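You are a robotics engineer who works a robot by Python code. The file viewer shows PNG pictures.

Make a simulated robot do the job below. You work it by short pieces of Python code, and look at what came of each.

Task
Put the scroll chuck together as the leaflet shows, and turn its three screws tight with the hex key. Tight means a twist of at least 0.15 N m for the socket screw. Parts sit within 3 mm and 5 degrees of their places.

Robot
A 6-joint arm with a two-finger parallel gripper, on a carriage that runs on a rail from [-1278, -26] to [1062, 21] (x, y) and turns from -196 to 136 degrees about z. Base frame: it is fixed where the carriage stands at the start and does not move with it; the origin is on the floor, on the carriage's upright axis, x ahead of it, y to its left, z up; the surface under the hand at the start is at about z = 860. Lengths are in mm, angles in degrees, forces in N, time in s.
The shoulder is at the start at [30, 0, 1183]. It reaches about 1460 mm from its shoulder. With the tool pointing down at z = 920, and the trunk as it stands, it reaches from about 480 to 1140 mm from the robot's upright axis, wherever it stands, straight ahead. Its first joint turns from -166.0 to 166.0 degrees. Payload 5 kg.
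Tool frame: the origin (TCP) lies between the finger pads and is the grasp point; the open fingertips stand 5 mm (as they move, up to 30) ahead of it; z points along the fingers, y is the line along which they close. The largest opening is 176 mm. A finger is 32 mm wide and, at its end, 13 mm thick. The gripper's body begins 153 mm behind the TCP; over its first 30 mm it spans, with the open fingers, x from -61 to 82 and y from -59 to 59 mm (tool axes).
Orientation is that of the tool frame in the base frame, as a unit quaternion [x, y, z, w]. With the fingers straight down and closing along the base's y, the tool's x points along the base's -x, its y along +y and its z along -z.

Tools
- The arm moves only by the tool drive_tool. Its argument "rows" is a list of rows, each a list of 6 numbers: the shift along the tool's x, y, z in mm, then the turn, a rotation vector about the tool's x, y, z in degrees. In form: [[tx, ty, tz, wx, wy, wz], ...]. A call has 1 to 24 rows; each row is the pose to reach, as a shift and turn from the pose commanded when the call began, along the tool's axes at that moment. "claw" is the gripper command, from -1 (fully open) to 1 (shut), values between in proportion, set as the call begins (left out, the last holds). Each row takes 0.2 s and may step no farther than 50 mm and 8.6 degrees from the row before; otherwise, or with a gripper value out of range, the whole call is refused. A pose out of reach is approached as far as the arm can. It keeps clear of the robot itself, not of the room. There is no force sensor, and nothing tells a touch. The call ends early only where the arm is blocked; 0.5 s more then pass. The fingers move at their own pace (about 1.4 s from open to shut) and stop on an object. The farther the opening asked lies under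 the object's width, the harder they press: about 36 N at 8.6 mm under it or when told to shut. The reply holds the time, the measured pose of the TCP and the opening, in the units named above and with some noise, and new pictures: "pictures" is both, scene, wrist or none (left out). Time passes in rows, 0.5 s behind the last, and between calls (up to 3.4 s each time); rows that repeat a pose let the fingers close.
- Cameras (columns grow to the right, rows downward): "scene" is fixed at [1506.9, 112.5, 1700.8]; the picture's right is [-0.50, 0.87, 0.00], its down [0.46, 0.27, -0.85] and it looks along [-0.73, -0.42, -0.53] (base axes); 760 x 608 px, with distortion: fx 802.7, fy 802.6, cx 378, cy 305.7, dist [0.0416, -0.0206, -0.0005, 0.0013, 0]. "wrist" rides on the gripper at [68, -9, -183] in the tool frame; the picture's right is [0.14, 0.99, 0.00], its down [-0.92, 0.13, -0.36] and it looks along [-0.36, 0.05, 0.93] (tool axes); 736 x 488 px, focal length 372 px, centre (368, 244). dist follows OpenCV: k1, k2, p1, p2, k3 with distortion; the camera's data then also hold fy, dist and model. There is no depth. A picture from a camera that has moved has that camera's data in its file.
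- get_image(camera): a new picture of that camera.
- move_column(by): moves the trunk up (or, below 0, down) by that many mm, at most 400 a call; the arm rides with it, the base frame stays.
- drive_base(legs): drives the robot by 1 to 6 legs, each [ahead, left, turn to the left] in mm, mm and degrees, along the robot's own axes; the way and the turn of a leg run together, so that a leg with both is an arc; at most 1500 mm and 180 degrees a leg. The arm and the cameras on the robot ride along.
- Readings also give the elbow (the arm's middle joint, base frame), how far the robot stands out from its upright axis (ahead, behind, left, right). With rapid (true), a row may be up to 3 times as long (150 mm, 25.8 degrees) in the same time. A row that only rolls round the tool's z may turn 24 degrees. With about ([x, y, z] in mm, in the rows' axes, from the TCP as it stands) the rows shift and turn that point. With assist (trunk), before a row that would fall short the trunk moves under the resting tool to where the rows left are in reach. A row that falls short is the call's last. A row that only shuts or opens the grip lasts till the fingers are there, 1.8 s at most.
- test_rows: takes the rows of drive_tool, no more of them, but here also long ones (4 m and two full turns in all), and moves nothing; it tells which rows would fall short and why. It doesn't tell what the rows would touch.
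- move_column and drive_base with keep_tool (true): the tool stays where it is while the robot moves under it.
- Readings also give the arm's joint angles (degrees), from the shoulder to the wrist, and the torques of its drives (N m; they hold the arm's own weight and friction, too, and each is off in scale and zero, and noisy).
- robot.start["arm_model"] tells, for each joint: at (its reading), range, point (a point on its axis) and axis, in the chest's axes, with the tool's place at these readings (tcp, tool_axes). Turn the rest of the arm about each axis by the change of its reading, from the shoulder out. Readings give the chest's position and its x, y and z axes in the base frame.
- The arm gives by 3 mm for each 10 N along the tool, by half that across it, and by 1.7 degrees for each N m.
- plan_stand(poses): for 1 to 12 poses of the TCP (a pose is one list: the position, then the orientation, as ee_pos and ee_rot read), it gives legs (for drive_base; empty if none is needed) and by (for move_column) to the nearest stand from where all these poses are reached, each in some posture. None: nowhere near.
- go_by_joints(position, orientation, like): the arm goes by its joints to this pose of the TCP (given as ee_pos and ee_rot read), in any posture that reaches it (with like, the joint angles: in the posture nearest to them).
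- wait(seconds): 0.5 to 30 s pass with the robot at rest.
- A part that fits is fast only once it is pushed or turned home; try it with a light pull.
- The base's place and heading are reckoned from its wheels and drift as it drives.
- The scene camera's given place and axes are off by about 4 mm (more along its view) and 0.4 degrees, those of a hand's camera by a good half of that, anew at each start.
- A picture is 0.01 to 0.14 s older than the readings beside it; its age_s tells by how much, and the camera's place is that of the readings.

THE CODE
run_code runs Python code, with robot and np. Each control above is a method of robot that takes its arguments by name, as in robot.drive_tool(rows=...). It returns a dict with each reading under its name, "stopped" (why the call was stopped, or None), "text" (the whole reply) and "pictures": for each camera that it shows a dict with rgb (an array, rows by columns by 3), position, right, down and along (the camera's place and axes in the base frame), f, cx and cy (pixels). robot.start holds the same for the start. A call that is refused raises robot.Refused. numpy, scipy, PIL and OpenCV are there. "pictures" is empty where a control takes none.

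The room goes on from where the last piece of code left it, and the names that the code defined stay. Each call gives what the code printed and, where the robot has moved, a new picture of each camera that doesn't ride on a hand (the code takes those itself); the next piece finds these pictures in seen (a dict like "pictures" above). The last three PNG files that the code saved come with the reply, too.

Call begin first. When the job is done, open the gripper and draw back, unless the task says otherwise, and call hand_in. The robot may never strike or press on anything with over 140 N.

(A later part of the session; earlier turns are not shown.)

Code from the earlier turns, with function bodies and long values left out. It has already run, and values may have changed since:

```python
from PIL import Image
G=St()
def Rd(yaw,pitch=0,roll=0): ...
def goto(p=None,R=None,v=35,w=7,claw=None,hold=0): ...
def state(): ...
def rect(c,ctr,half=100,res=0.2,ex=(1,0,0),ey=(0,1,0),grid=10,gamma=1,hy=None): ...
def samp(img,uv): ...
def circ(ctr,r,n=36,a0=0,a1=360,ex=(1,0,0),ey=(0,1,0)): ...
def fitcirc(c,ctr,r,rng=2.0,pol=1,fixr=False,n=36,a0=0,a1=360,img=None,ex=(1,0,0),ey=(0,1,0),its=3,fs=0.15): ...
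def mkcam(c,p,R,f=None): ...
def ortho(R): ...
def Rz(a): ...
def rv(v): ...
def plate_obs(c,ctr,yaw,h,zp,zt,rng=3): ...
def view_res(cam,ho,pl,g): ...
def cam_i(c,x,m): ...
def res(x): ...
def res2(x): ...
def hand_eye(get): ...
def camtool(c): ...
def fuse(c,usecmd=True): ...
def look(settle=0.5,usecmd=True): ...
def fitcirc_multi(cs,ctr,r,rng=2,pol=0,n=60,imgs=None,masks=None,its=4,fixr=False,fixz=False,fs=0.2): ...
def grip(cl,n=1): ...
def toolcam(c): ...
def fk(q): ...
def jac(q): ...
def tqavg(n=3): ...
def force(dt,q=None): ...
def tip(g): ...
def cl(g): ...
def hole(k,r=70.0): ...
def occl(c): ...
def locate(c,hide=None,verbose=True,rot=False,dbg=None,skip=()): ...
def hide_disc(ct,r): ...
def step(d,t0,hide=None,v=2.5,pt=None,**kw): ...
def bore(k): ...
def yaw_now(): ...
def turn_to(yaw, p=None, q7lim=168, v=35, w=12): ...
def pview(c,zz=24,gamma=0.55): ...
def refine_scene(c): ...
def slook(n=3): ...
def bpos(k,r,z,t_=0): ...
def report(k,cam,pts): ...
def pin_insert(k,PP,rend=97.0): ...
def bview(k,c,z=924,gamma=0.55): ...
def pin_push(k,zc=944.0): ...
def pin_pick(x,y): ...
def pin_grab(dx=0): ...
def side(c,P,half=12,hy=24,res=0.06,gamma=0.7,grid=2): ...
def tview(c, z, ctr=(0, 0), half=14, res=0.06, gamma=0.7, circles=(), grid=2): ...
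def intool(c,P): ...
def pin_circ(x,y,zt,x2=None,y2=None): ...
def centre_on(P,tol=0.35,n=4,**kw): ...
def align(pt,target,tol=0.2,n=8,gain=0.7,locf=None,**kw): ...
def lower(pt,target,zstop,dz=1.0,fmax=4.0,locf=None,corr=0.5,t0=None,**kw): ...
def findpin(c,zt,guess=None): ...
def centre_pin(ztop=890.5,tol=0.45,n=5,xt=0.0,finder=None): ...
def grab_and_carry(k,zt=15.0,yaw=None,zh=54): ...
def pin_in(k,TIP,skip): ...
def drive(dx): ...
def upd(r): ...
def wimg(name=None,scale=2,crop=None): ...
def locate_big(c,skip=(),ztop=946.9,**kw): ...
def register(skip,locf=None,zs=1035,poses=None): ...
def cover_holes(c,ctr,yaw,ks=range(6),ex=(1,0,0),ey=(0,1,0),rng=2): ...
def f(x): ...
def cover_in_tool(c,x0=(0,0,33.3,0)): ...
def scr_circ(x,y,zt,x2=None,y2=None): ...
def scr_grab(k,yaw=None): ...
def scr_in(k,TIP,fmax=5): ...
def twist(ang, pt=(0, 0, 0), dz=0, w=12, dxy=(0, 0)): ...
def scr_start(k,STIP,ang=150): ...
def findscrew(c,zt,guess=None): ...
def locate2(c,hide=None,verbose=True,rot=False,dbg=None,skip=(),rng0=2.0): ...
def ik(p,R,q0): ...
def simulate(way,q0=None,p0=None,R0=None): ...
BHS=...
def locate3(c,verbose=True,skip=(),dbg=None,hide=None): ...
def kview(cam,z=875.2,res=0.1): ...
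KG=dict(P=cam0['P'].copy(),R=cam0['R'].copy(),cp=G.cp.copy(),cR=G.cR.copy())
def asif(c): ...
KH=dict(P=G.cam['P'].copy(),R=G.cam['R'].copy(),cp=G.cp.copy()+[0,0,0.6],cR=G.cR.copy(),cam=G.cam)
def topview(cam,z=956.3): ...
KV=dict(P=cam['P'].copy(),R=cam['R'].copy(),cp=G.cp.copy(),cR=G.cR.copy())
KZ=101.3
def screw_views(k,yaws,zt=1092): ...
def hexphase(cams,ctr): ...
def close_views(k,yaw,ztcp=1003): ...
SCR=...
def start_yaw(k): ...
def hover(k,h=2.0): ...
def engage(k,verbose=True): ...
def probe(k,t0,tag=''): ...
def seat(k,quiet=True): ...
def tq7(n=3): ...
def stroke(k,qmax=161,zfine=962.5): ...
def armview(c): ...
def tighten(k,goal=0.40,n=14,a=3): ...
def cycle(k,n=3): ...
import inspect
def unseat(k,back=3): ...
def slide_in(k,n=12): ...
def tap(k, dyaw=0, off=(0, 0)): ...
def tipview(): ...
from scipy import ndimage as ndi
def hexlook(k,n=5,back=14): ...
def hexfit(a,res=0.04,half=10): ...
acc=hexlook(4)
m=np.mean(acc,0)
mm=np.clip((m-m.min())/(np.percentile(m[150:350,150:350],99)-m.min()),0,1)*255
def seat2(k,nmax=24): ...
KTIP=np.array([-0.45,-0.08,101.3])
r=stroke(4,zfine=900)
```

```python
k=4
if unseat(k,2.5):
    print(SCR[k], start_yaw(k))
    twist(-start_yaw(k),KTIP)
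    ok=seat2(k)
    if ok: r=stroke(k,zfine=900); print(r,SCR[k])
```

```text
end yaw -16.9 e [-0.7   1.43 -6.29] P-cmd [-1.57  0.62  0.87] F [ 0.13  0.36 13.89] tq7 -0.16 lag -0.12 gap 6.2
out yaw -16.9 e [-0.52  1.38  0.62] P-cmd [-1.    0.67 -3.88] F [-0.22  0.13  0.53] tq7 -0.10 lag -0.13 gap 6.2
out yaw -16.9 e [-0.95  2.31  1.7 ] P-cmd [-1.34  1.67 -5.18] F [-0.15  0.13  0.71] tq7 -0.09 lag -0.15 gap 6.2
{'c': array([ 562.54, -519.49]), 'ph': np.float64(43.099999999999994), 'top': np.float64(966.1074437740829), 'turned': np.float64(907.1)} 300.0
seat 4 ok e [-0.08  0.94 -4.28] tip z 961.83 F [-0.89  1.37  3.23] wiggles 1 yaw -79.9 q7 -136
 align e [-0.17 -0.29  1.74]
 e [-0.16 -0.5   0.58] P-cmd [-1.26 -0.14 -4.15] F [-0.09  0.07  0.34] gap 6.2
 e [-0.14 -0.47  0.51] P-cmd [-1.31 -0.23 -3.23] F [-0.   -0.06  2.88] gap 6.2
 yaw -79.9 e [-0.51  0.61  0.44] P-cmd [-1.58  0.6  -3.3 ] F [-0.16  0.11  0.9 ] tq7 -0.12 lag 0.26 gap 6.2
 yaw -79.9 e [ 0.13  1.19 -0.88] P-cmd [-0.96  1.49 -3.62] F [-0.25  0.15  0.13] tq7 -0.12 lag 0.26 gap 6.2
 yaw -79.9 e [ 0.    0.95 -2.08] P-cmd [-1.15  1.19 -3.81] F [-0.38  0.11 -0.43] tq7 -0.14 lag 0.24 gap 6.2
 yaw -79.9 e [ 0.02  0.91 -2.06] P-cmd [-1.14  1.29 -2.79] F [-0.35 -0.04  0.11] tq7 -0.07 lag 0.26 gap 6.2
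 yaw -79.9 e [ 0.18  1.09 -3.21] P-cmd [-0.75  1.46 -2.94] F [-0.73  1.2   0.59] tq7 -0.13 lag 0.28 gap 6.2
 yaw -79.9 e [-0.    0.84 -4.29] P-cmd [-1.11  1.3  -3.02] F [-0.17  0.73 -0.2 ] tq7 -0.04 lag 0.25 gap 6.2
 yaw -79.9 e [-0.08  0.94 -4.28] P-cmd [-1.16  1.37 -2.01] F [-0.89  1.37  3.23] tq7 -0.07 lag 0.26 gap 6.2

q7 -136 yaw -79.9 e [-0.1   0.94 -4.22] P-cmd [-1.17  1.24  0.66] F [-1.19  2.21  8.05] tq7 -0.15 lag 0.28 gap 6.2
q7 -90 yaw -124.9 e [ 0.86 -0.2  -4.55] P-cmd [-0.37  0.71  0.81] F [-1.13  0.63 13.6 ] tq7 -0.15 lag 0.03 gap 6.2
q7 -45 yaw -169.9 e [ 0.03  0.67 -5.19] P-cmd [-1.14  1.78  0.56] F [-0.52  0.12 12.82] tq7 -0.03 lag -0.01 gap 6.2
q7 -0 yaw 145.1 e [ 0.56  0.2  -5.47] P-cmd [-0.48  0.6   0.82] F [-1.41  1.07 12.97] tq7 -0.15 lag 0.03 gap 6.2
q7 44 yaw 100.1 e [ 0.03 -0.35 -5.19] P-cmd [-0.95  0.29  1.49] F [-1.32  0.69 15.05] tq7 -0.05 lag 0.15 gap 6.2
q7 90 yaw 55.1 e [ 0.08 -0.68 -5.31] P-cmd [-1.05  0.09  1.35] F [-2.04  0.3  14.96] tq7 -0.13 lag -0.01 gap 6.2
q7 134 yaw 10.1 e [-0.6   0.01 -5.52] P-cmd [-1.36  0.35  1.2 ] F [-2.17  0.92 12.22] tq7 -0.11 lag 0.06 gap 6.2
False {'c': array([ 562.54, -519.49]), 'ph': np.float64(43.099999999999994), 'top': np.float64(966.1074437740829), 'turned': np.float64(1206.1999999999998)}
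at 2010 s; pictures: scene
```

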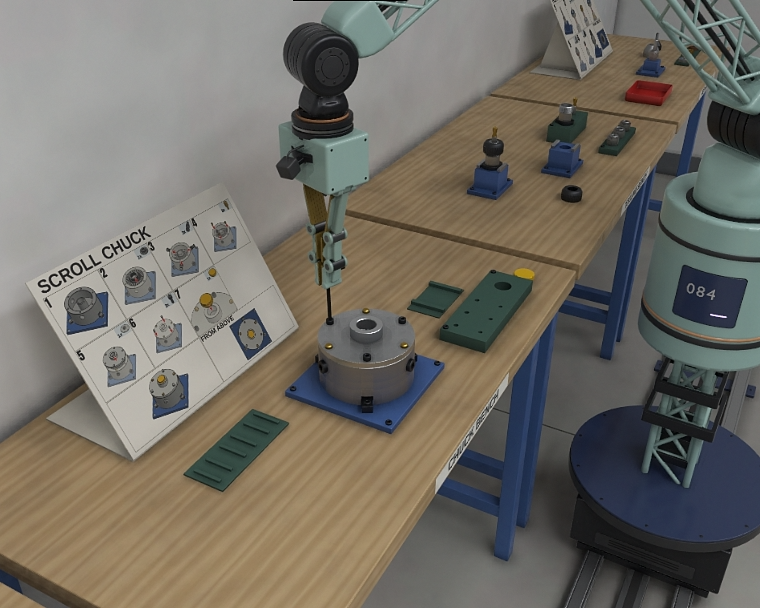

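```python
k=4; SCR[4]['c']=SCR[4]['c']+[0.1,0.6]
if unseat(k,2.5):
    print(SCR[k], start_yaw(k))
    twist(-start_yaw(k),KTIP)
    ok=seat2(k)
    if ok: r=stroke(k,zfine=900); print(r,SCR[k])
```

```text
end yaw -16.5 e [-0.34 -0.03 -6.01] P-cmd [-1.38  0.77  0.82] F [-1.92  1.75 12.48] tq7 -0.17 lag -0.12 gap 6.2
out yaw -16.5 e [-0.13 -0.29 -0.08] P-cmd [-1.36  0.93 -4.58] F [ 0.01 -0.06  0.83] tq7 -0.11 lag -0.12 gap 6.2
out yaw -16.5 e [0.71 0.38 3.09] P-cmd [-0.4   1.61 -4.49] F [-0.1   0.1   0.41] tq7 -0.12 lag -0.13 gap 6.2
{'c': array([ 562.64, -518.89]), 'ph': np.float64(43.50000000000001), 'top': np.float64(964.7984175869395), 'turned': np.float64(1206.1999999999998)} 300.0
seat 4 ok e [-0.22 -0.12 -4.16] tip z 960.64 F [ 0.22 -1.62  4.07] wiggles 0 yaw -76.5 q7 -138
 align e [ 0.31 -0.19  3.07]
 e [ 0.19 -0.63  1.77] P-cmd [-0.72 -1.56 -3.49] F [ 0.06  0.05 -0.15] gap 6.2
 e [-0.48  0.51  0.79] P-cmd [-1.51 -0.42 -3.47] F [ 0.04 -0.14 -0.02] gap 6.2
 e [-0.04 -0.39 -0.39] P-cmd [-0.85 -1.17 -3.65] F [-0.49 -0.02 -0.39] gap 6.2
 e [-0.09 -0.43 -1.55] P-cmd [-1.02 -1.36 -3.81] F [-0.46 -0.27 -0.23] gap 6.2
 e [-0.27 -0.19 -1.63] P-cmd [-1.53 -0.95 -2.89] F [ 0.19 -0.96 -0.34] gap 6.2
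 e [-0.17 -0.19 -2.77] P-cmd [-1.37 -1.14 -3.03] F [ 0.36 -0.66 -0.04] gap 6.2
 e [-0.03 -0.2  -3.91] P-cmd [-0.92 -1.2  -3.17] F [-1.03 -0.88  0.41] gap 6.2
 e [-0.22 -0.12 -4.16] P-cmd [-1.56 -0.89 -2.42] F [ 0.22 -1.62  4.07] gap 6.2

q7 -138 yaw -76.5 e [-0.14 -0.22 -4.26] P-cmd [-1.48 -1.13  0.5 ] F [-0.55 -0.36 13.7 ] tq7 -0.12 lag -0.00 gap 6.2
q7 -94 yaw -121.5 e [ 0.67  0.27 -4.49] P-cmd [-0.17 -0.72  0.84] F [-0.84 -0.12 15.62] tq7 -0.12 lag 0.13 gap 6.2
torque 0.16833333333333333 turned 1281.1999999999998
hit yaw -151.5 e [ 0.75  0.57 -4.76] P-cmd [-0.42 -0.16  0.9 ] F [ 0.15 -1.97 16.63] tq7 0.11 lag 0.28 gap 6.2
True {'c': array([ 562.64, -518.89]), 'ph': np.float64(43.50000000000001), 'top': np.float64(964.7984175869395), 'turned': np.float64(1281.1999999999998)}
at 2044 s; pictures: scene
```

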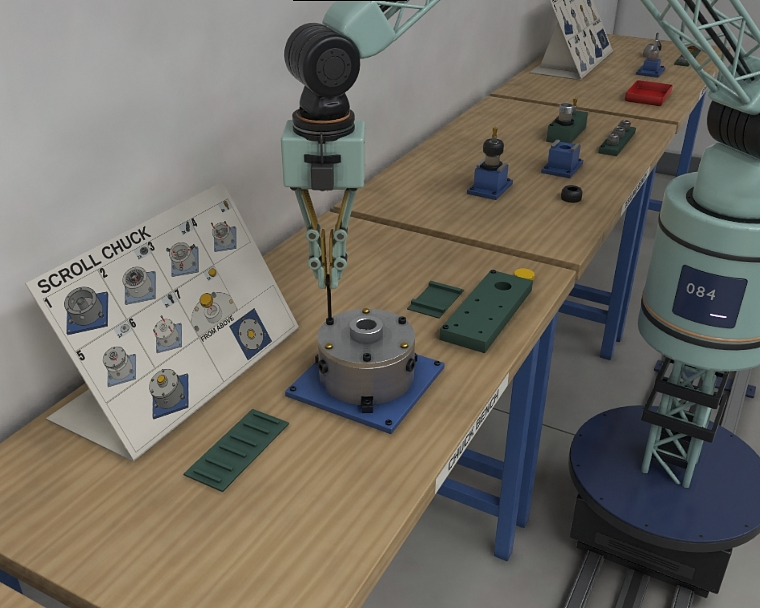

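```python
goto(G.cp+[0,0,1.2],v=1.5)
r,ims=tighten(4,goal=0.33,n=14,a=5); print(r,SCR[4])
Image.fromarray(np.hstack(ims)).save('arm.png')
```

```text
T 0.151 yaw -156.5 e [ 0.66  0.62 -5.05] P-cmd [-0.69 -0.21 -0.6 ] F [ 0.44 -2.49 11.05] tq7 0.00 lag 0.46 gap 6.2
T 0.197 yaw -161.5 e [ 0.74  0.75 -4.74] P-cmd [-0.72  0.18 -0.29] F [ 0.41 -3.06 13.65] tq7 0.03 lag 0.49 gap 6.2
T 0.239 yaw -166.5 e [ 0.91  0.6  -5.11] P-cmd [-0.41  0.01 -0.66] F [ 0.89 -2.71 11.24] tq7 0.02 lag 0.54 gap 6.0
T 0.267 yaw -171.5 e [ 0.96  0.45 -4.9 ] P-cmd [-0.41 -0.01 -0.45] F [ 0.4  -2.4  11.55] tq7 0.21 lag 0.67 gap 6.4
T 0.259 yaw -176.5 e [ 0.84  0.17 -4.85] P-cmd [-0.67 -0.16 -0.41] F [ 0.21 -2.47 11.83] tq7 0.11 lag 0.59 gap 6.4
T 0.279 yaw 178.5 e [ 1.03  0.07 -4.75] P-cmd [-0.23  0.   -0.31] F [ 0.61 -2.71 11.48] tq7 0.15 lag 0.35 gap 6.4
T 0.317 yaw 173.5 e [ 0.69 -0.38 -5.43] P-cmd [-0.57 -0.93 -0.98] F [ 1.16 -3.46 11.31] tq7 0.22 lag 0.58 gap 6.4
T 0.327 yaw 168.5 e [ 0.95 -0.23 -5.19] P-cmd [-0.26 -0.51 -0.74] F [ 0.94 -4.45 12.39] tq7 0.11 lag 0.68 gap 6.4
T 0.353 yaw 163.5 e [ 0.63 -0.5  -5.3 ] P-cmd [-0.33 -1.15 -0.85] F [ 1.04 -3.62  8.9 ] tq7 0.19 lag 0.65 gap 6.4
True {'c': array([ 562.64, -518.89]), 'ph': np.float64(43.50000000000001), 'top': np.float64(964.7984175869395), 'turned': np.float64(1326.1999999999998)}
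at 2077 s; pictures: scene, arm.png
```

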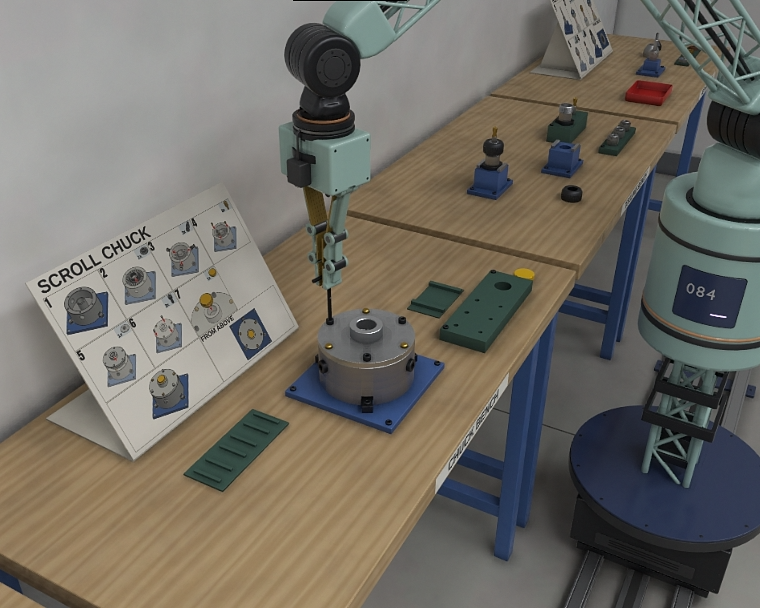

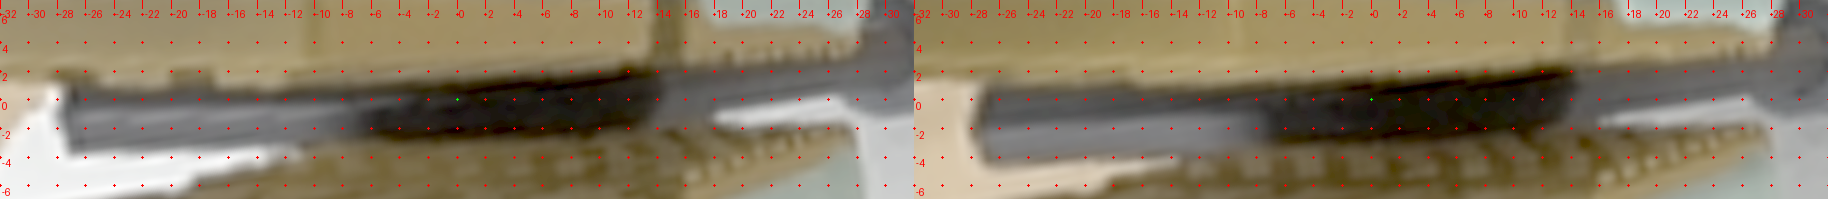

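```python
twist(-2,KTIP); print('T',tq7(3))
r=unseat(4,2); print('unseat',r,'T',tq7(3)); SCR[4]['done']=True
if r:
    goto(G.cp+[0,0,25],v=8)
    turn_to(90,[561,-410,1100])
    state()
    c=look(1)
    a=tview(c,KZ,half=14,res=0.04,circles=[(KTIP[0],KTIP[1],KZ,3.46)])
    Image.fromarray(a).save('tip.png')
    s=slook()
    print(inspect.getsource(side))
```

```text
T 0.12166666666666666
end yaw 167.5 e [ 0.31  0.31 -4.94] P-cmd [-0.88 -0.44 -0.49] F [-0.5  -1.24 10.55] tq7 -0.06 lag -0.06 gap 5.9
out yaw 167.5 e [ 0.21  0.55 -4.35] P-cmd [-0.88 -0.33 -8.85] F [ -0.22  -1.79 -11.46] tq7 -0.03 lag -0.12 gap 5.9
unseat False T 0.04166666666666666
at 2083 s; pictures: scene
```

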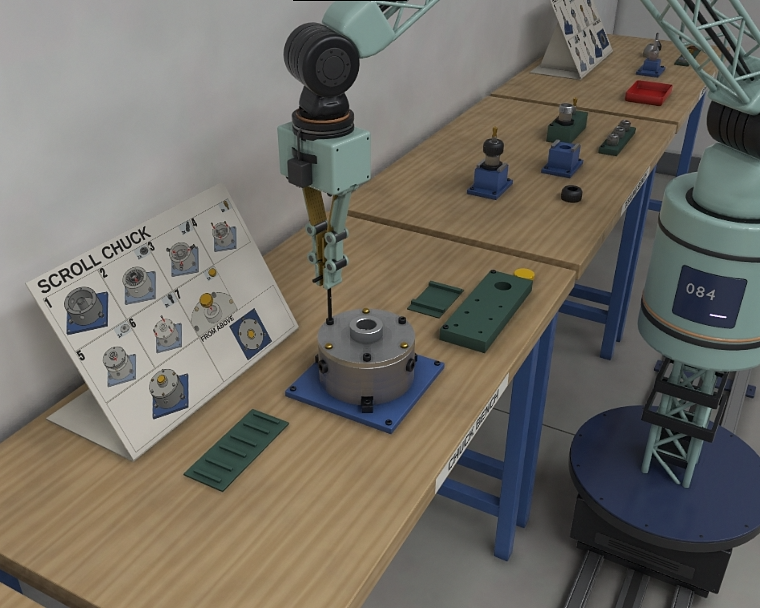

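```python
goto(G.cp+[0,0,-3.5],v=1.5); e,F,d=probe(4,G.t0,'relax'); print('T',tq7(3))
twist(-2,KTIP); e,F,d=probe(4,G.t0,'back'); print('T',tq7(4))
for i in range(8):
    goto(G.cp+[0,0,1.5],v=1.5); e,F,d=probe(4,G.t0,'up')
    if F[2]<-7 or e[2]>2.5: break
```

```text
relax yaw 167.5 e [ 0.34  0.59 -4.04] P-cmd [-0.91  0.08 -5.04] F [ 0.37 -2.57 -0.22] tq7 -0.06 lag -0.10 gap 5.9
T 0.05166666666666666
back yaw 169.5 e [ 0.15  1.03 -3.99] P-cmd [-0.93  0.47 -4.99] F [ 0.93 -2.25  0.75] tq7 -0.12 lag -0.05 gap 5.9
T -0.007500000000000007
up yaw 169.5 e [ 0.01  1.26 -4.03] P-cmd [-1.14  0.75 -6.53] F [ 1.24 -2.64 -0.68] tq7 -0.14 lag -0.04 gap 5.9
up yaw 169.5 e [-0.41  1.53 -1.71] P-cmd [-1.52  0.74 -5.71] F [ 0.74 -1.45 -2.96] tq7 -0.15 lag -0.04 gap 5.9
up yaw 169.5 e [-1.11  2.62  0.84] P-cmd [-1.93  1.09 -4.66] F [-0.13  0.08  0.2 ] tq7 -0.12 lag -0.06 gap 5.9
up yaw 169.5 e [-0.51  1.74  2.79] P-cmd [-1.28  0.34 -4.21] F [-0.16  0.01  0.04] tq7 -0.07 lag -0.08 gap 5.9
at 2093 s; pictures: scene
```

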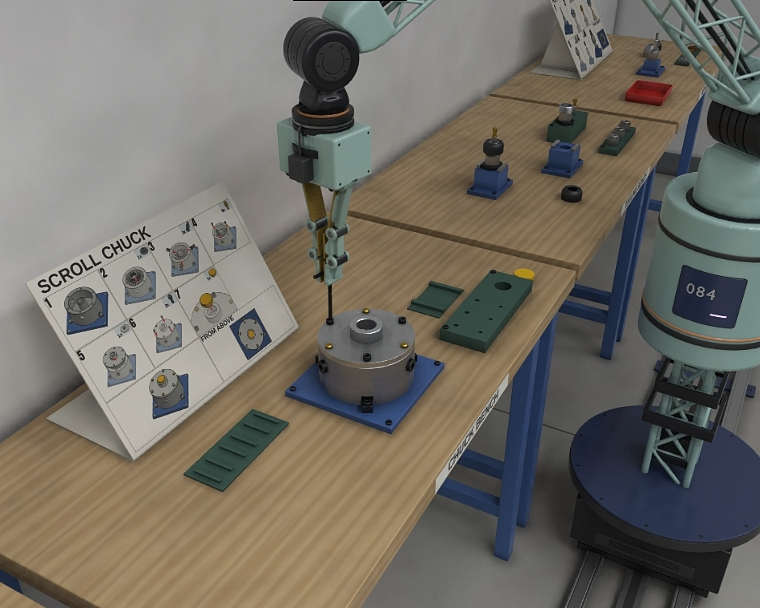

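```python
goto(G.cp+[0,0,25],v=8)
turn_to(90,[561,-410,1100])
state()
c=look(1)
a=tview(c,KZ,half=14,res=0.04,circles=[(KTIP[0],KTIP[1],KZ,3.46)])
Image.fromarray(a).save('tip.png')
s=slook()
```

```text
p [ 561.39 -409.17 1096.54] dp [ 0.39  0.83 -3.46] dR [-0.16  0.    0.42] gap 5.9 q [28.9 37.3  0.  89.2 -0.2 53.5 60.7] tq [  1.77 -76.46   1.3  -20.22  -0.37   0.01  -0.23] t 2097.3
at 2098 s; pictures: scene, tip.png
```

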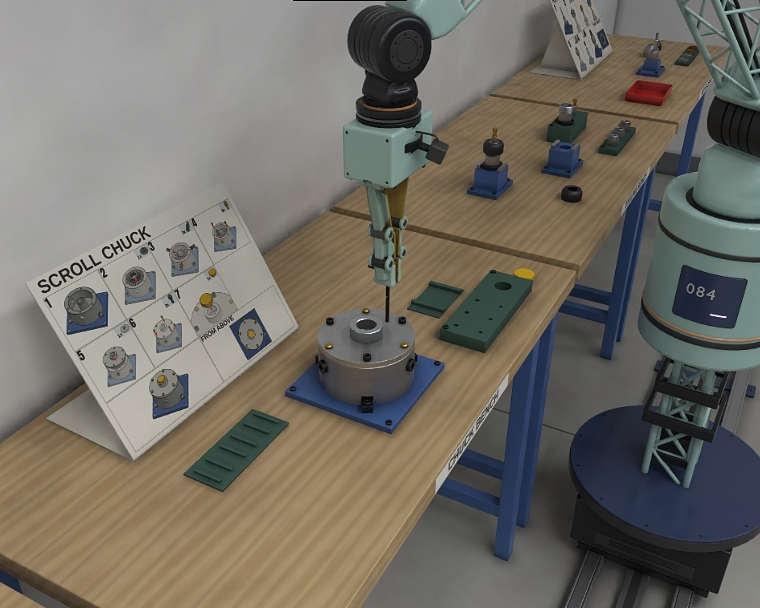

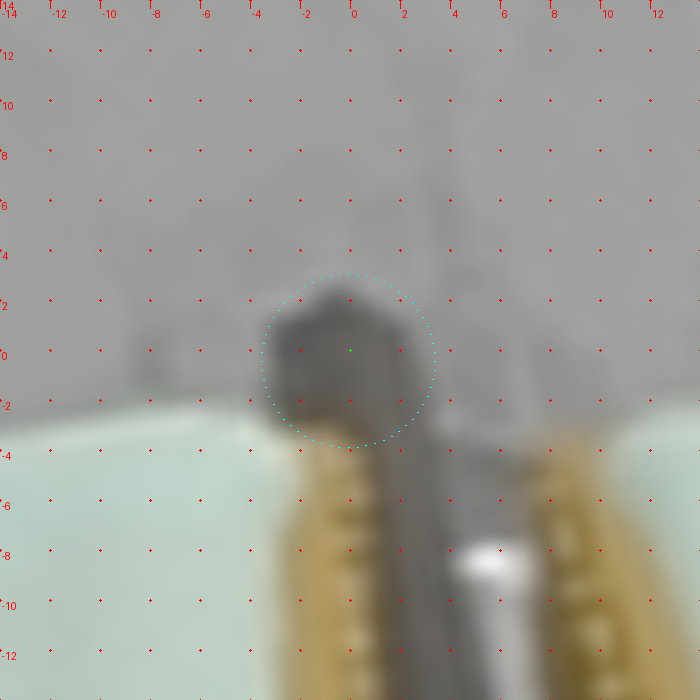

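```python
KTIP=np.array([-0.6,-0.5,100.6])
ims=[]
ss=[slook() for i in range(3)]
for kk in (0,2,4):
    ims.append(np.mean([side(s,np.r_[hole(kk)[:2],962],half=14,hy=14,res=0.06,gamma=0.8).astype(float) for s in ss],0).astype(np.uint8))
Image.fromarray(np.hstack(ims)).save('scr.png')
print(KV); print(KH); print(KG); print(BHS[4])
```

```text
{'P': array([ 307.71, -329.17,  965.47]), 'R': array([[ 0.94, -0.34,  0.01],
       [-0.34, -0.94, -0.  ],
       [ 0.01, -0.  , -1.  ]]), 'cp': array([ 307.21, -327.84,  965.29]), 'cR': array([[ 0.94, -0.34,  0.01],
       [-0.34, -0.94, -0.  ],
       [ 0.01,  0.  , -1.  ]])}
{'P': array([ 301.84, -349.78,  930.28]), 'R': array([[-0.24, -0.94,  0.24],
       [-0.66,  0.34,  0.67],
       [-0.71,  0.01, -0.7 ]]), 'cp': array([ 300.21, -349.27,  930.21]), 'cR': array([[-0.25, -0.94,  0.24],
       [-0.66,  0.34,  0.67],
       [-0.71,  0.01, -0.71]]), 'cam': {'position': array([ 251.15, -522.78, 1010.92]), 'right': array([-0.97,  0.24, -0.09]), 'down': array([0.02, 0.41, 0.91]), 'along': array([ 0.26,  0.88, -0.4 ]), 'f': 371.9, 'cx': 368.0, 'cy': 244.0, 'age_s': 0.101, 'rgb': array([[[162, 142, 112],
        [162, 141, 111],
        [164, 143, 113],
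        ...,
        [ 33,  28,  19],
        [ 31,  26,  17],
        [ 32,  28,  19]],

       [[163, 143, 113],
        [162, 141, 111],
        [162, 141, 111],
        ...,
        [ 29,  24,  16],
        [ 29,  24,  15],
        [ 29,  25,  16]],

       [[165, 145, 115],
        [163, 142, 113],
        [162, 141, 112],
        ...,
        [ 29,  24,  16],
        [ 29,  23,  15],
        [ 28,  24,  15]],

       ...,

       [[ 99, 105,  86],
        [ 99, 105,  86],
        [100, 106,  87],
        ...,
        [ 78, 104, 152],
        [ 77, 104, 152],
        [ 79, 105, 153]],

       [[ 99, 105,  86],
        [ 99, 105,  86],
        [ 99, 105,  87],
        ...,
        [ 78, 105, 152],
        [ 77, 103, 151],
        [ 78, 104, 152]],

       [[ 99, 105,  87],
        [ 99, 105,  87],
        [ 99, 105,  87],
        ...,
        [ 78, 105, 153],
        [ 78, 104, 153],
        [ 77, 103, 152]]], shape=(488, 736, 3), dtype=uint8), 'tp': array([ 302.05, -349.48,  930.04]), 'tR': array([[-0.24, -0.94,  0.24],
       [-0.66,  0.34,  0.67],
       [-0.71,  0.01, -0.7 ]]), 'cp': array([ 300.21, -349.27,  929.61]), 'cR': array([[-0.25, -0.94,  0.24],
       [-0.66,  0.34,  0.67],
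       [-0.71,  0.01, -0.71]]), 'gap': 7.4, 'all': array([[ 250.46, -520.32, 1011.84],
       [ 250.46, -520.32, 1011.84],
       [ 250.46, -520.32, 1011.84]]), 'q': array([  55.4,   46.5,    0. ,  115.5,   42.9,   57.4, -162.1]), 'base': [-199.6, -5.5, 0.1], 'chest': [-196.8, -3.5, 1182.8], 'P': array([ 301.84, -349.78,  930.28]), 'R': array([[-0.24, -0.94,  0.24],
       [-0.66,  0.34,  0.67],
       [-0.71,  0.01, -0.7 ]]), 'raw': {'position': array([ 250.46, -520.32, 1011.84])}, 'g': array([[138.67, 138.  , 140.  , ...,  26.67,  24.67,  26.33],
       [139.67, 138.  , 138.  , ...,  23.  ,  22.67,  23.33],
       [141.67, 139.33, 138.33, ...,  23.  ,  22.33,  22.33],
       ...,
       [ 96.67,  96.67,  97.67, ..., 111.33, 111.  , 112.33],
       [ 96.67,  96.67,  97.  , ..., 111.67, 110.33, 111.33],
       [ 97.  ,  97.  ,  97.  , ..., 112.  , 111.67, 110.67]], shape=(488, 736)), 'n': 5}}
{'P': array([ 242.95, -448.36,  896.52]), 'R': array([[ 0.71,  0.01,  0.71],
       [ 0.01, -1.  ,  0.01],
       [ 0.71, -0.  , -0.71]]), 'cp': array([ 241.5, -447.7,  895.3]), 'cR': array([[ 0.71,  0.02,  0.71],
       [ 0.01, -1.  ,  0.01],
       [ 0.71, -0.  , -0.71]])}
(array([ 309.44, -329.54,  884.85]), 3.64)
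at 2098 s; pictures: scr.png
```

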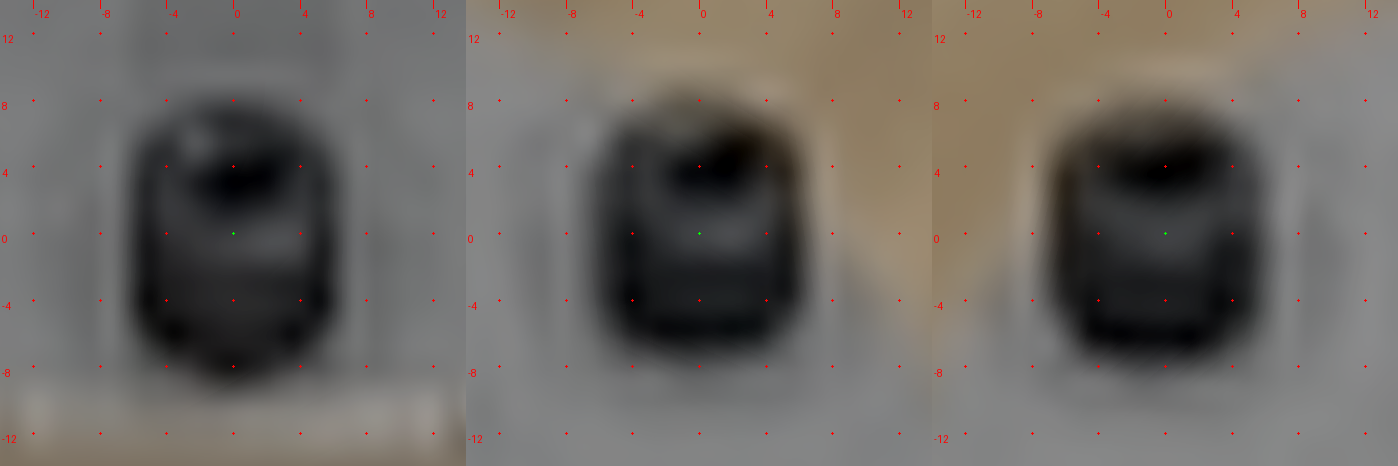

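```python
H=BHS[4][0]
goto([561,-410,1115],v=15)
turn_to(20,[400,-360,1115])
turn_to(-20,[H[0]-0.5,H[1]+0.5,1060])
goto(R=KV['cR'])
goto([H[0]-0.5,H[1]+0.5,H[2]+100.6+14],v=15)
state()
c=look(1); cam=locate3(c,skip=(4,)); G.cam=cam
print('tip-H',cam['P']+cam['R']@KTIP-H)
Image.fromarray(np.asarray(c['rgb']).astype(np.uint8)).save('w.png')
```

```text
p [ 309.67 -328.99  995.44] dp [ 0.73  0.05 -4.01] dR [-0.14 -0.07  0.01] gap 5.9 q [ 34.2  27.5   0.  128.4   0.1  23.4 165.5] tq [  0.52 -55.74   1.54 -11.85  -0.33  -0.08  -0.11] t 2105.7
locate3 [-0.01 -0.16 -1.91  0.   -0.   -0.01] [0, 1, 2, 5] 0.66 P [ 309.68 -329.1   994.52] P-cmd [ 0.74 -0.06 -4.93]
tip-H [0.94 0.46 9.07]
at 2107 s; pictures: scene, w.png
```

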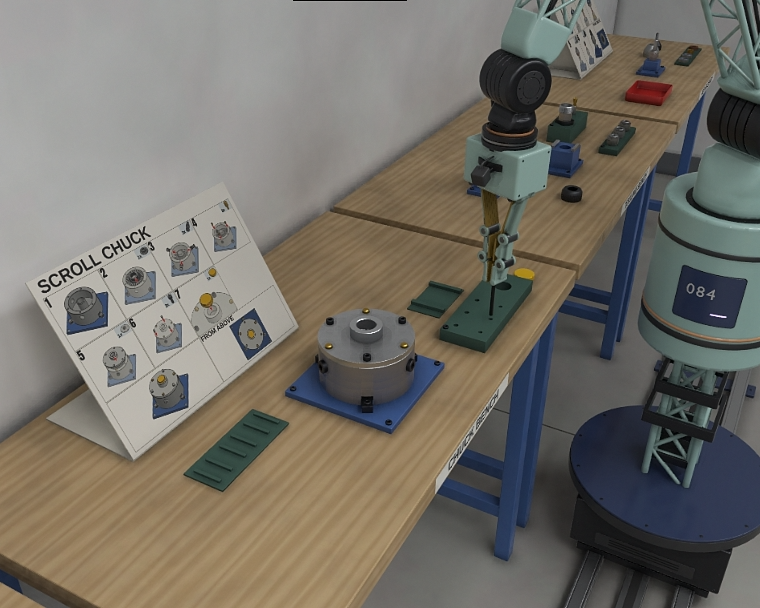

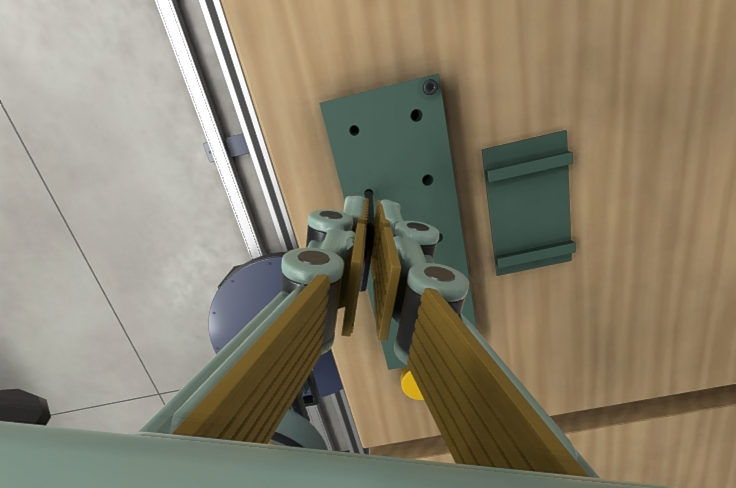

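```python
kw=dict(locf=locate3,skip=(4,))
goto(G.cp+[-0.9,-0.4,-6],v=3)
align(KTIP,H,tol=0.35,gain=0.5,n=6,**kw)
e,F=lower(KTIP,H,-4,corr=0.3,fmax=2.5,**kw)
```

```text
align e [-0.2   0.18  3.29]
 e [-0.2   0.19  2.17] P-cmd [ 0.5   0.15 -4.83] F [ 0.35  0.32 -0.01] gap 5.9
 e [-1.13 -0.28  0.78] P-cmd [-0.45 -0.13 -5.21] F [ 0.11 -0.24  0.15] gap 5.9
 e [-0.74  1.1  -0.17] P-cmd [-0.52  0.97 -5.17] F [0.18 0.12 0.65] gap 5.9
 e [-0.3   0.2  -1.44] P-cmd [-0.21  0.57 -5.43] F [ 0.26  0.05 -0.59] gap 5.9
 e [ 0.23 -0.28 -1.61] P-cmd [ 0.2  -0.26 -4.61] F [ 0.35  1.03 -0.5 ] gap 5.9
 e [-0.14 -0.39 -2.7 ] P-cmd [-0.47 -0.61 -4.71] F [ 0.97  0.89 -1.01] gap 5.9
 e [-0.09 -0.33 -4.06] P-cmd [-0.25 -0.36 -5.06] F [1.01 0.89 0.09] gap 5.9
at 2116 s; pictures: scene
```

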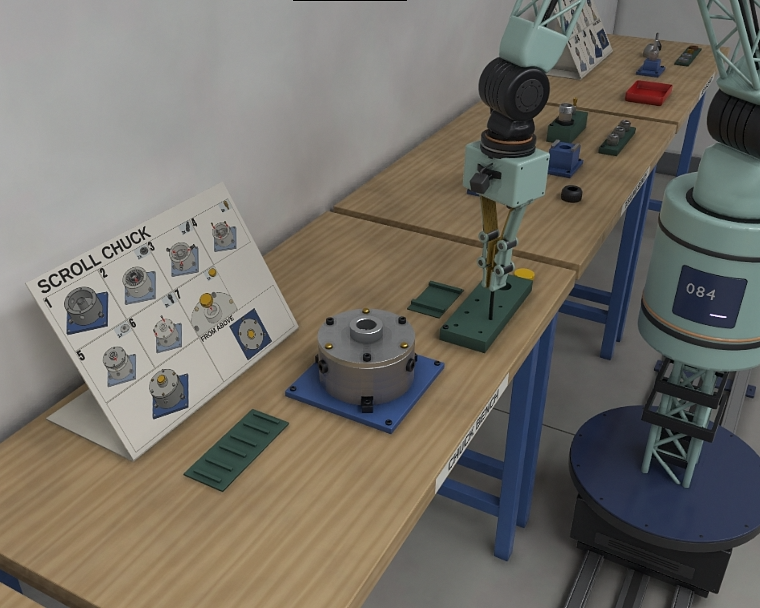

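```python
e,F=lower(KTIP,H,-21.5,dz=lambda z: 2.0 if z>-17 else 1.0,corr=0.2,fmax=3.0,t0=G.t0,**kw)
print(G.cam['P'])
```

```text
e [-0.12 -0.28 -6.43] P-cmd [-0.2  -0.3  -5.43] F [ 0.96  0.75 -0.71] gap 5.9
 e [-0.06 -0.28 -7.82] P-cmd [-0.12 -0.31 -4.82] F [ 0.45  0.28 -0.24] gap 5.9
 e [-0.11 -0.23 -8.91] P-cmd [-0.22 -0.46 -3.91] F [0.31 0.13 0.19] gap 5.9
 e [ -0.44   0.44 -11.85] P-cmd [-0.58  0.33 -4.85] F [ 0.38 -0.01 -0.33] gap 5.9
 e [  0.22   0.43 -13.24] P-cmd [ 0.19  0.52 -4.23] F [-0.08 -0.14 -0.04] gap 5.9
 e [  0.2    0.51 -14.4 ] P-cmd [ 0.23  0.48 -3.39] F [ 0.02 -0.14 -0.09] gap 5.9
 e [  0.51  -0.17 -17.09] P-cmd [ 0.59 -0.18 -4.09] F [-0.14  0.26  0.02] gap 5.9
 e [  0.51  -0.2  -18.34] P-cmd [ 0.54 -0.06 -4.34] F [ 0.34  0.2  -1.26] gap 5.9
 e [ -0.02  -0.25 -19.52] P-cmd [ 0.04 -0.45 -4.52] F [ 1.1   1.07 -1.37] gap 5.9
 e [ -0.01  -0.25 -19.56] P-cmd [ 0.1  -0.38 -3.56] F [ 0.61  0.33 -0.79] gap 5.9
 e [ -0.03  -0.26 -20.7 ] P-cmd [ 0.17 -0.26 -3.7 ] F [ 0.48  0.11 -1.34] gap 5.9
 e [  0.04  -0.2  -21.  ] P-cmd [ 0.05 -0.42 -3.  ] F [0.44 0.37 0.88] gap 5.9
 e [  0.03  -0.19 -21.06] P-cmd [ 0.05 -0.44 -2.06] F [0.35 0.42 5.74] gap 5.9
[ 308.71 -329.88  964.39]
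at 2129 s; pictures: scene
```

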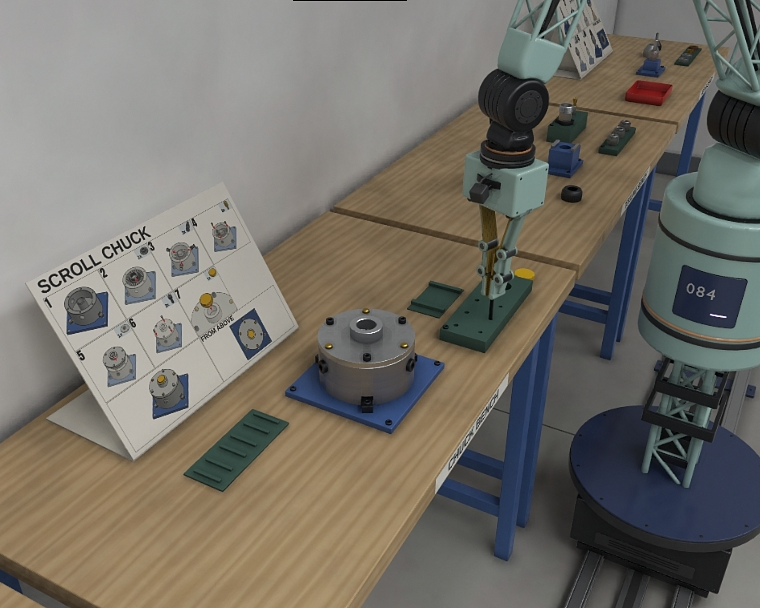

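```python
goto(G.cp+[0,0,1.3],v=1.5)
grip(cl(24),6); state()
c=look(0); Image.fromarray(np.asarray(c['rgb']).astype(np.uint8)).save('w.png')
goto(G.cp+[0,0,30],v=6); goto([G.cp[0],G.cp[1],1045],v=15); state()
```

```text
p [ 308.97 -329.39  963.44] dp [ 0.31  0.05 -4.31] dR [-0.14 -0.07  0.01] gap 24.2 q [ 34.3  30.3   0.  129.3   0.2  19.7 165.2] tq [  0.6  -57.93   0.95 -10.53  -0.37  -0.07  -0.11] t 2131.4
p [ 309.27 -329.49 1040.34] dp [ 0.61 -0.05 -4.66] dR [-0.14 -0.07  0.01] gap 24.2 q [ 34.3  23.6   0.  126.7   0.1  29.  165.3] tq [  0.47 -53.17   1.28 -13.56  -0.25  -0.06  -0.12] t 2134.5
at 2134 s; pictures: scene, w.png
```

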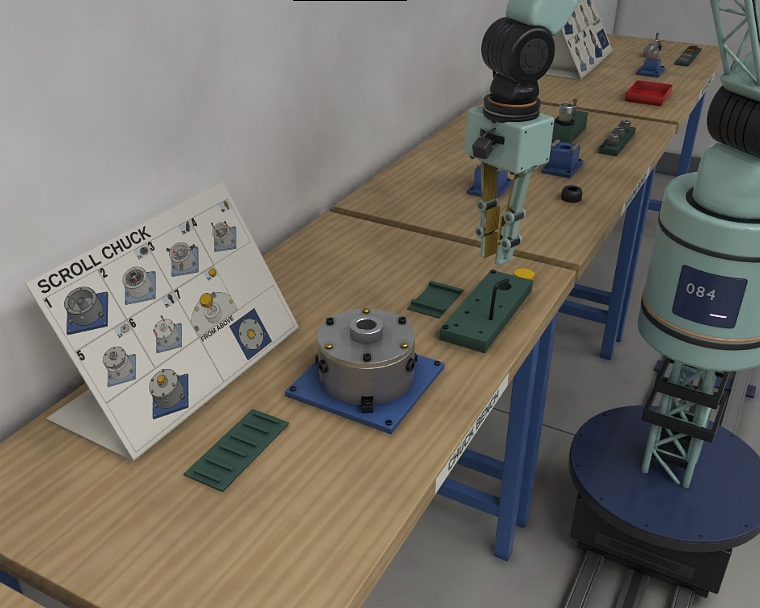

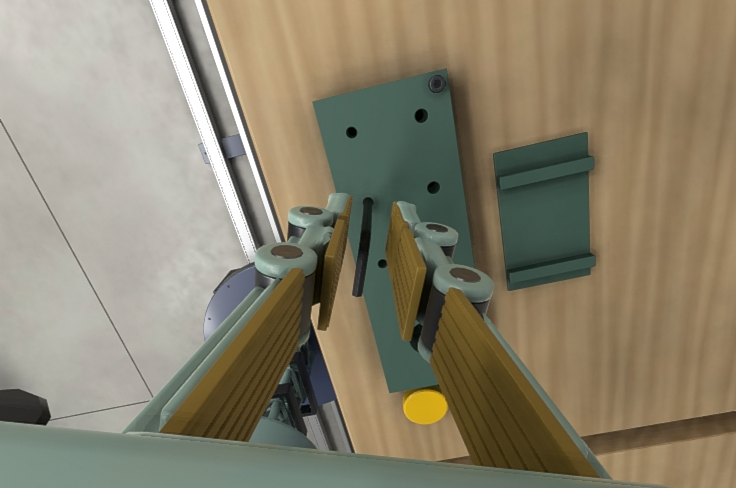

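```python
G.cp=G.cp+[0,0,-4.4]
goto(R=Rd(-20))
grip(cl(26),2)
turn_to(110,[305,-345,1040]); turn_to(250,[300,-360,1040]); state()
goto([290,-385,1030],Rd(250,-45),v=20,w=6); state()
back=KH['cp']-KH['cR'][:,2]*45
print(back)
goto(back,KH['cR'],v=15); state()
c=look(1); cam=locate3(c,skip=(4,))
Image.fromarray(np.asarray(c['rgb']).astype(np.uint8)).save('w.png')
```

```text
p [ 300.04 -359.28 1039.94] dp [ 0.04  0.72 -0.06] dR [ 0.16 -0.03 -0.11] gap 26.0 q [  37.3   24.5    0.   124.9    0.2   30.7 -107.7] tq [  0.71 -54.45   1.27 -14.07  -0.42   0.05  -0.07] t 2144.5
p [ 291.01 -386.47 1030.14] dp [ 1.01 -1.47  0.14] dR [0.11 0.22 0.21] gap 26.0 q [  57.8   39.5    0.   111.6   37.4   66.  -155.3] tq [  1.56 -71.2    1.57 -11.86   0.4    1.5   -0.16] t 2146.8
[ 289.56 -379.28  962.02]
p [ 289.52 -378.47  961.94] dp [-0.04  0.81 -0.07] dR [-0.16 -0.26  0.17] gap 26.0 q [  57.5   44.5    0.   113.2   39.6   60.8 -159.7] tq [  0.42 -73.7    1.13  -9.49   0.25   1.49  -0.21] t 2148.5
locate3 [ 0.16 -0.34 -0.87 -0.01 -0.01  0.03] [0, 1, 2, 3, 5] 0.4 P [ 289.99 -379.27  961.16] P-cmd [ 0.42  0.01 -0.86]
at 2150 s; pictures: scene, w.png
```

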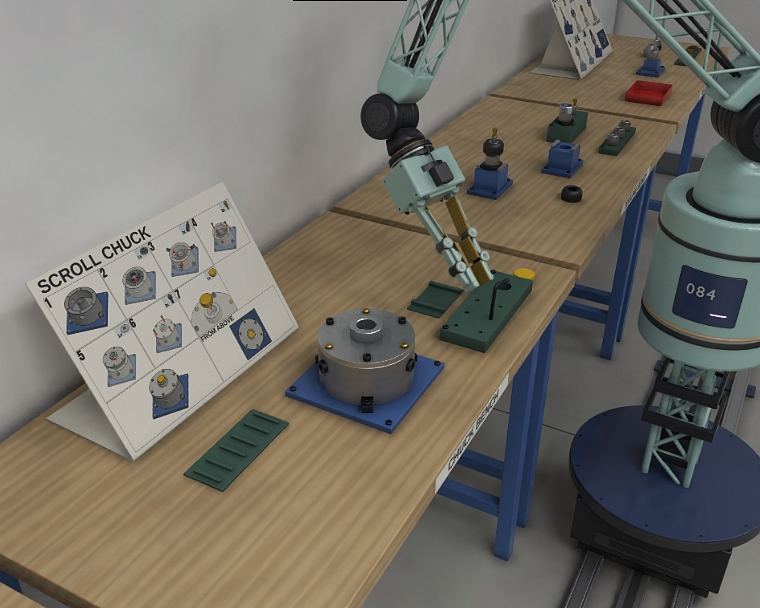

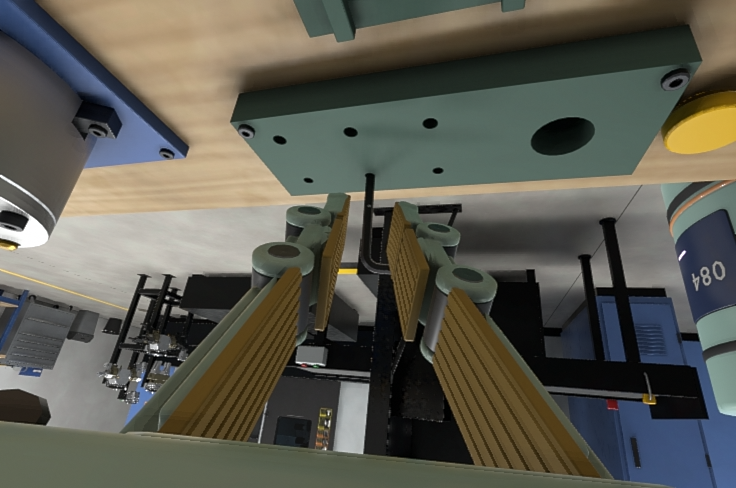

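```python
goto(KH['cp']+[0.7,-0.3,0.6],KH['cR'],v=6); state()
c=look(1); cam=locate3(c,skip=(4,)); print(cam['P']-KH['P'])
a=np.asarray(c['rgb']).astype(np.uint8)[120:400,240:520]; b=KH['cam']['rgb'].astype(np.uint8)[120:400,240:520]
o=np.hstack([a,b]); o=(255*(o/255.)**0.6).astype(np.uint8)
Image.fromarray(o).resize((1400,700),Image.BICUBIC).save('cmp.png')
```

```text
p [ 302.75 -349.08  931.44] dp [1.84 0.49 0.63] dR [-0.07 -0.2   0.21] gap 26.0 q [  55.4   46.3    0.   115.6   42.9   57.2 -162.3] tq [  0.82 -73.87   1.08  -8.29   0.14   1.51  -0.07] t 2151.6
locate3 [ 0.31 -0.94  0.07  0.01 -0.03 -0.01] [0, 1, 2, 3, 5] 0.64 P [ 301.67 -350.51  930.99] P-cmd [ 0.76 -0.94  0.17]
[-0.17 -0.73  0.7 ]
at 2153 s; pictures: scene, cmp.png
```

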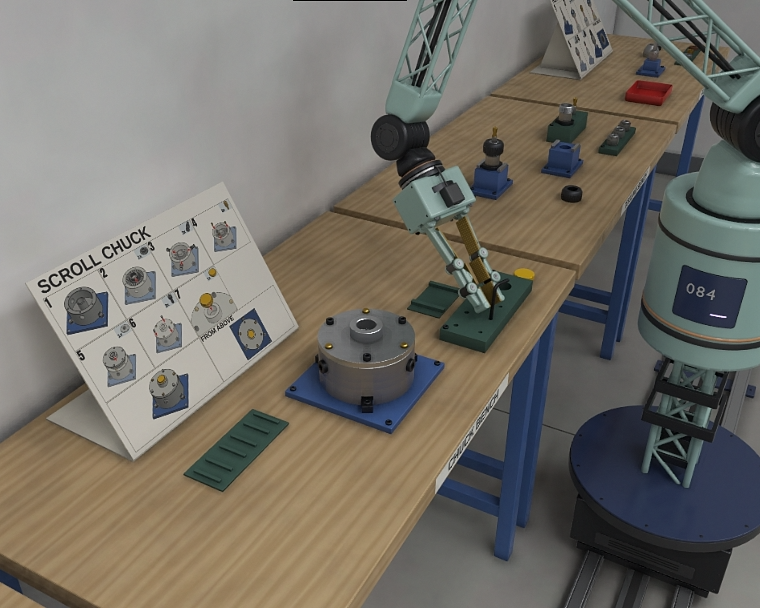

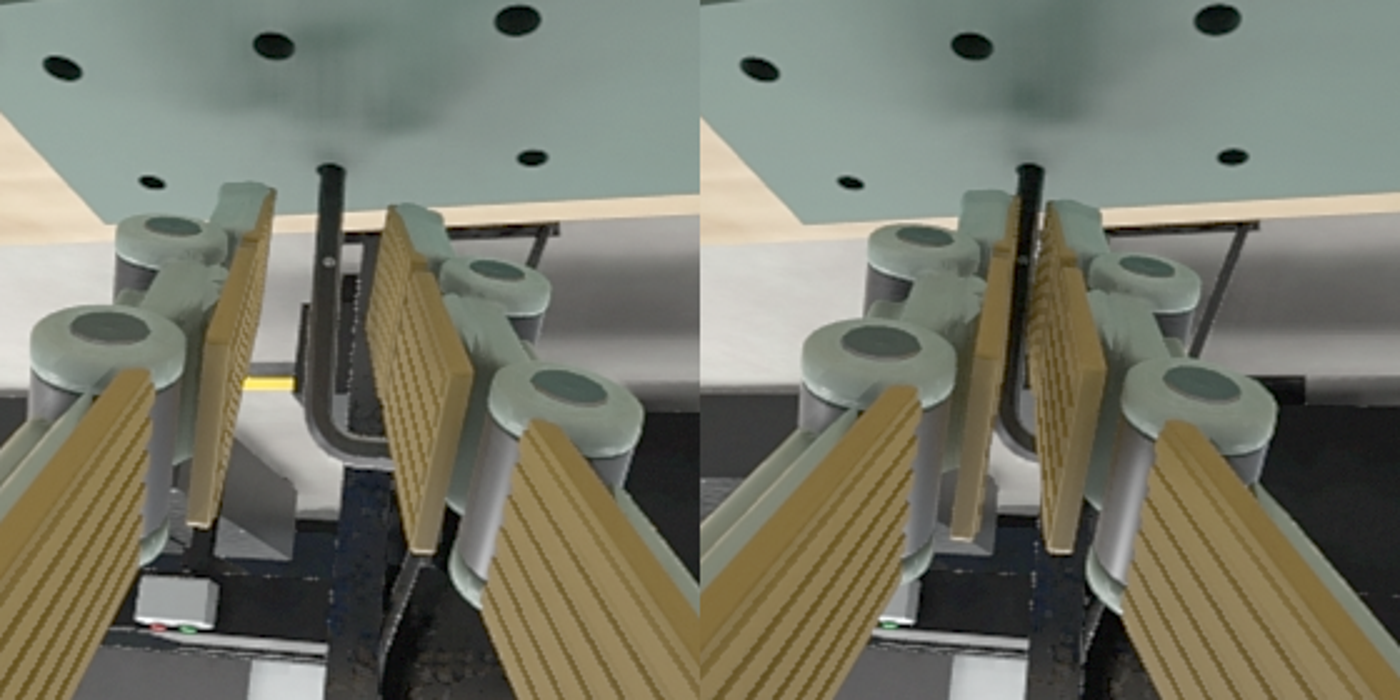

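```python
goto(G.cp+[0.1,0.4,-0.5],v=2)
grip(cl(12),3); grip(cl(5),3); grip(1,5); state()
c=look(0); 
a=np.asarray(c['rgb']).astype(np.uint8)[120:400,240:520]
o=np.hstack([a,b]); o=(255*(o/255.)**0.6).astype(np.uint8)
Image.fromarray(o).resize((1400,700),Image.BICUBIC).save('cmp.png')
```

```text
p [ 301.25 -349.98  930.84] dp [ 0.24 -0.8   0.53] dR [-0.01 -0.29  0.18] gap 7.1 q [  55.4   46.2    0.   115.8   43.    57.  -162.5] tq [  0.76 -73.26   1.17  -8.19  -0.02   1.53  -0.18] t 2161.2
at 2161 s; pictures: scene, cmp.png
```

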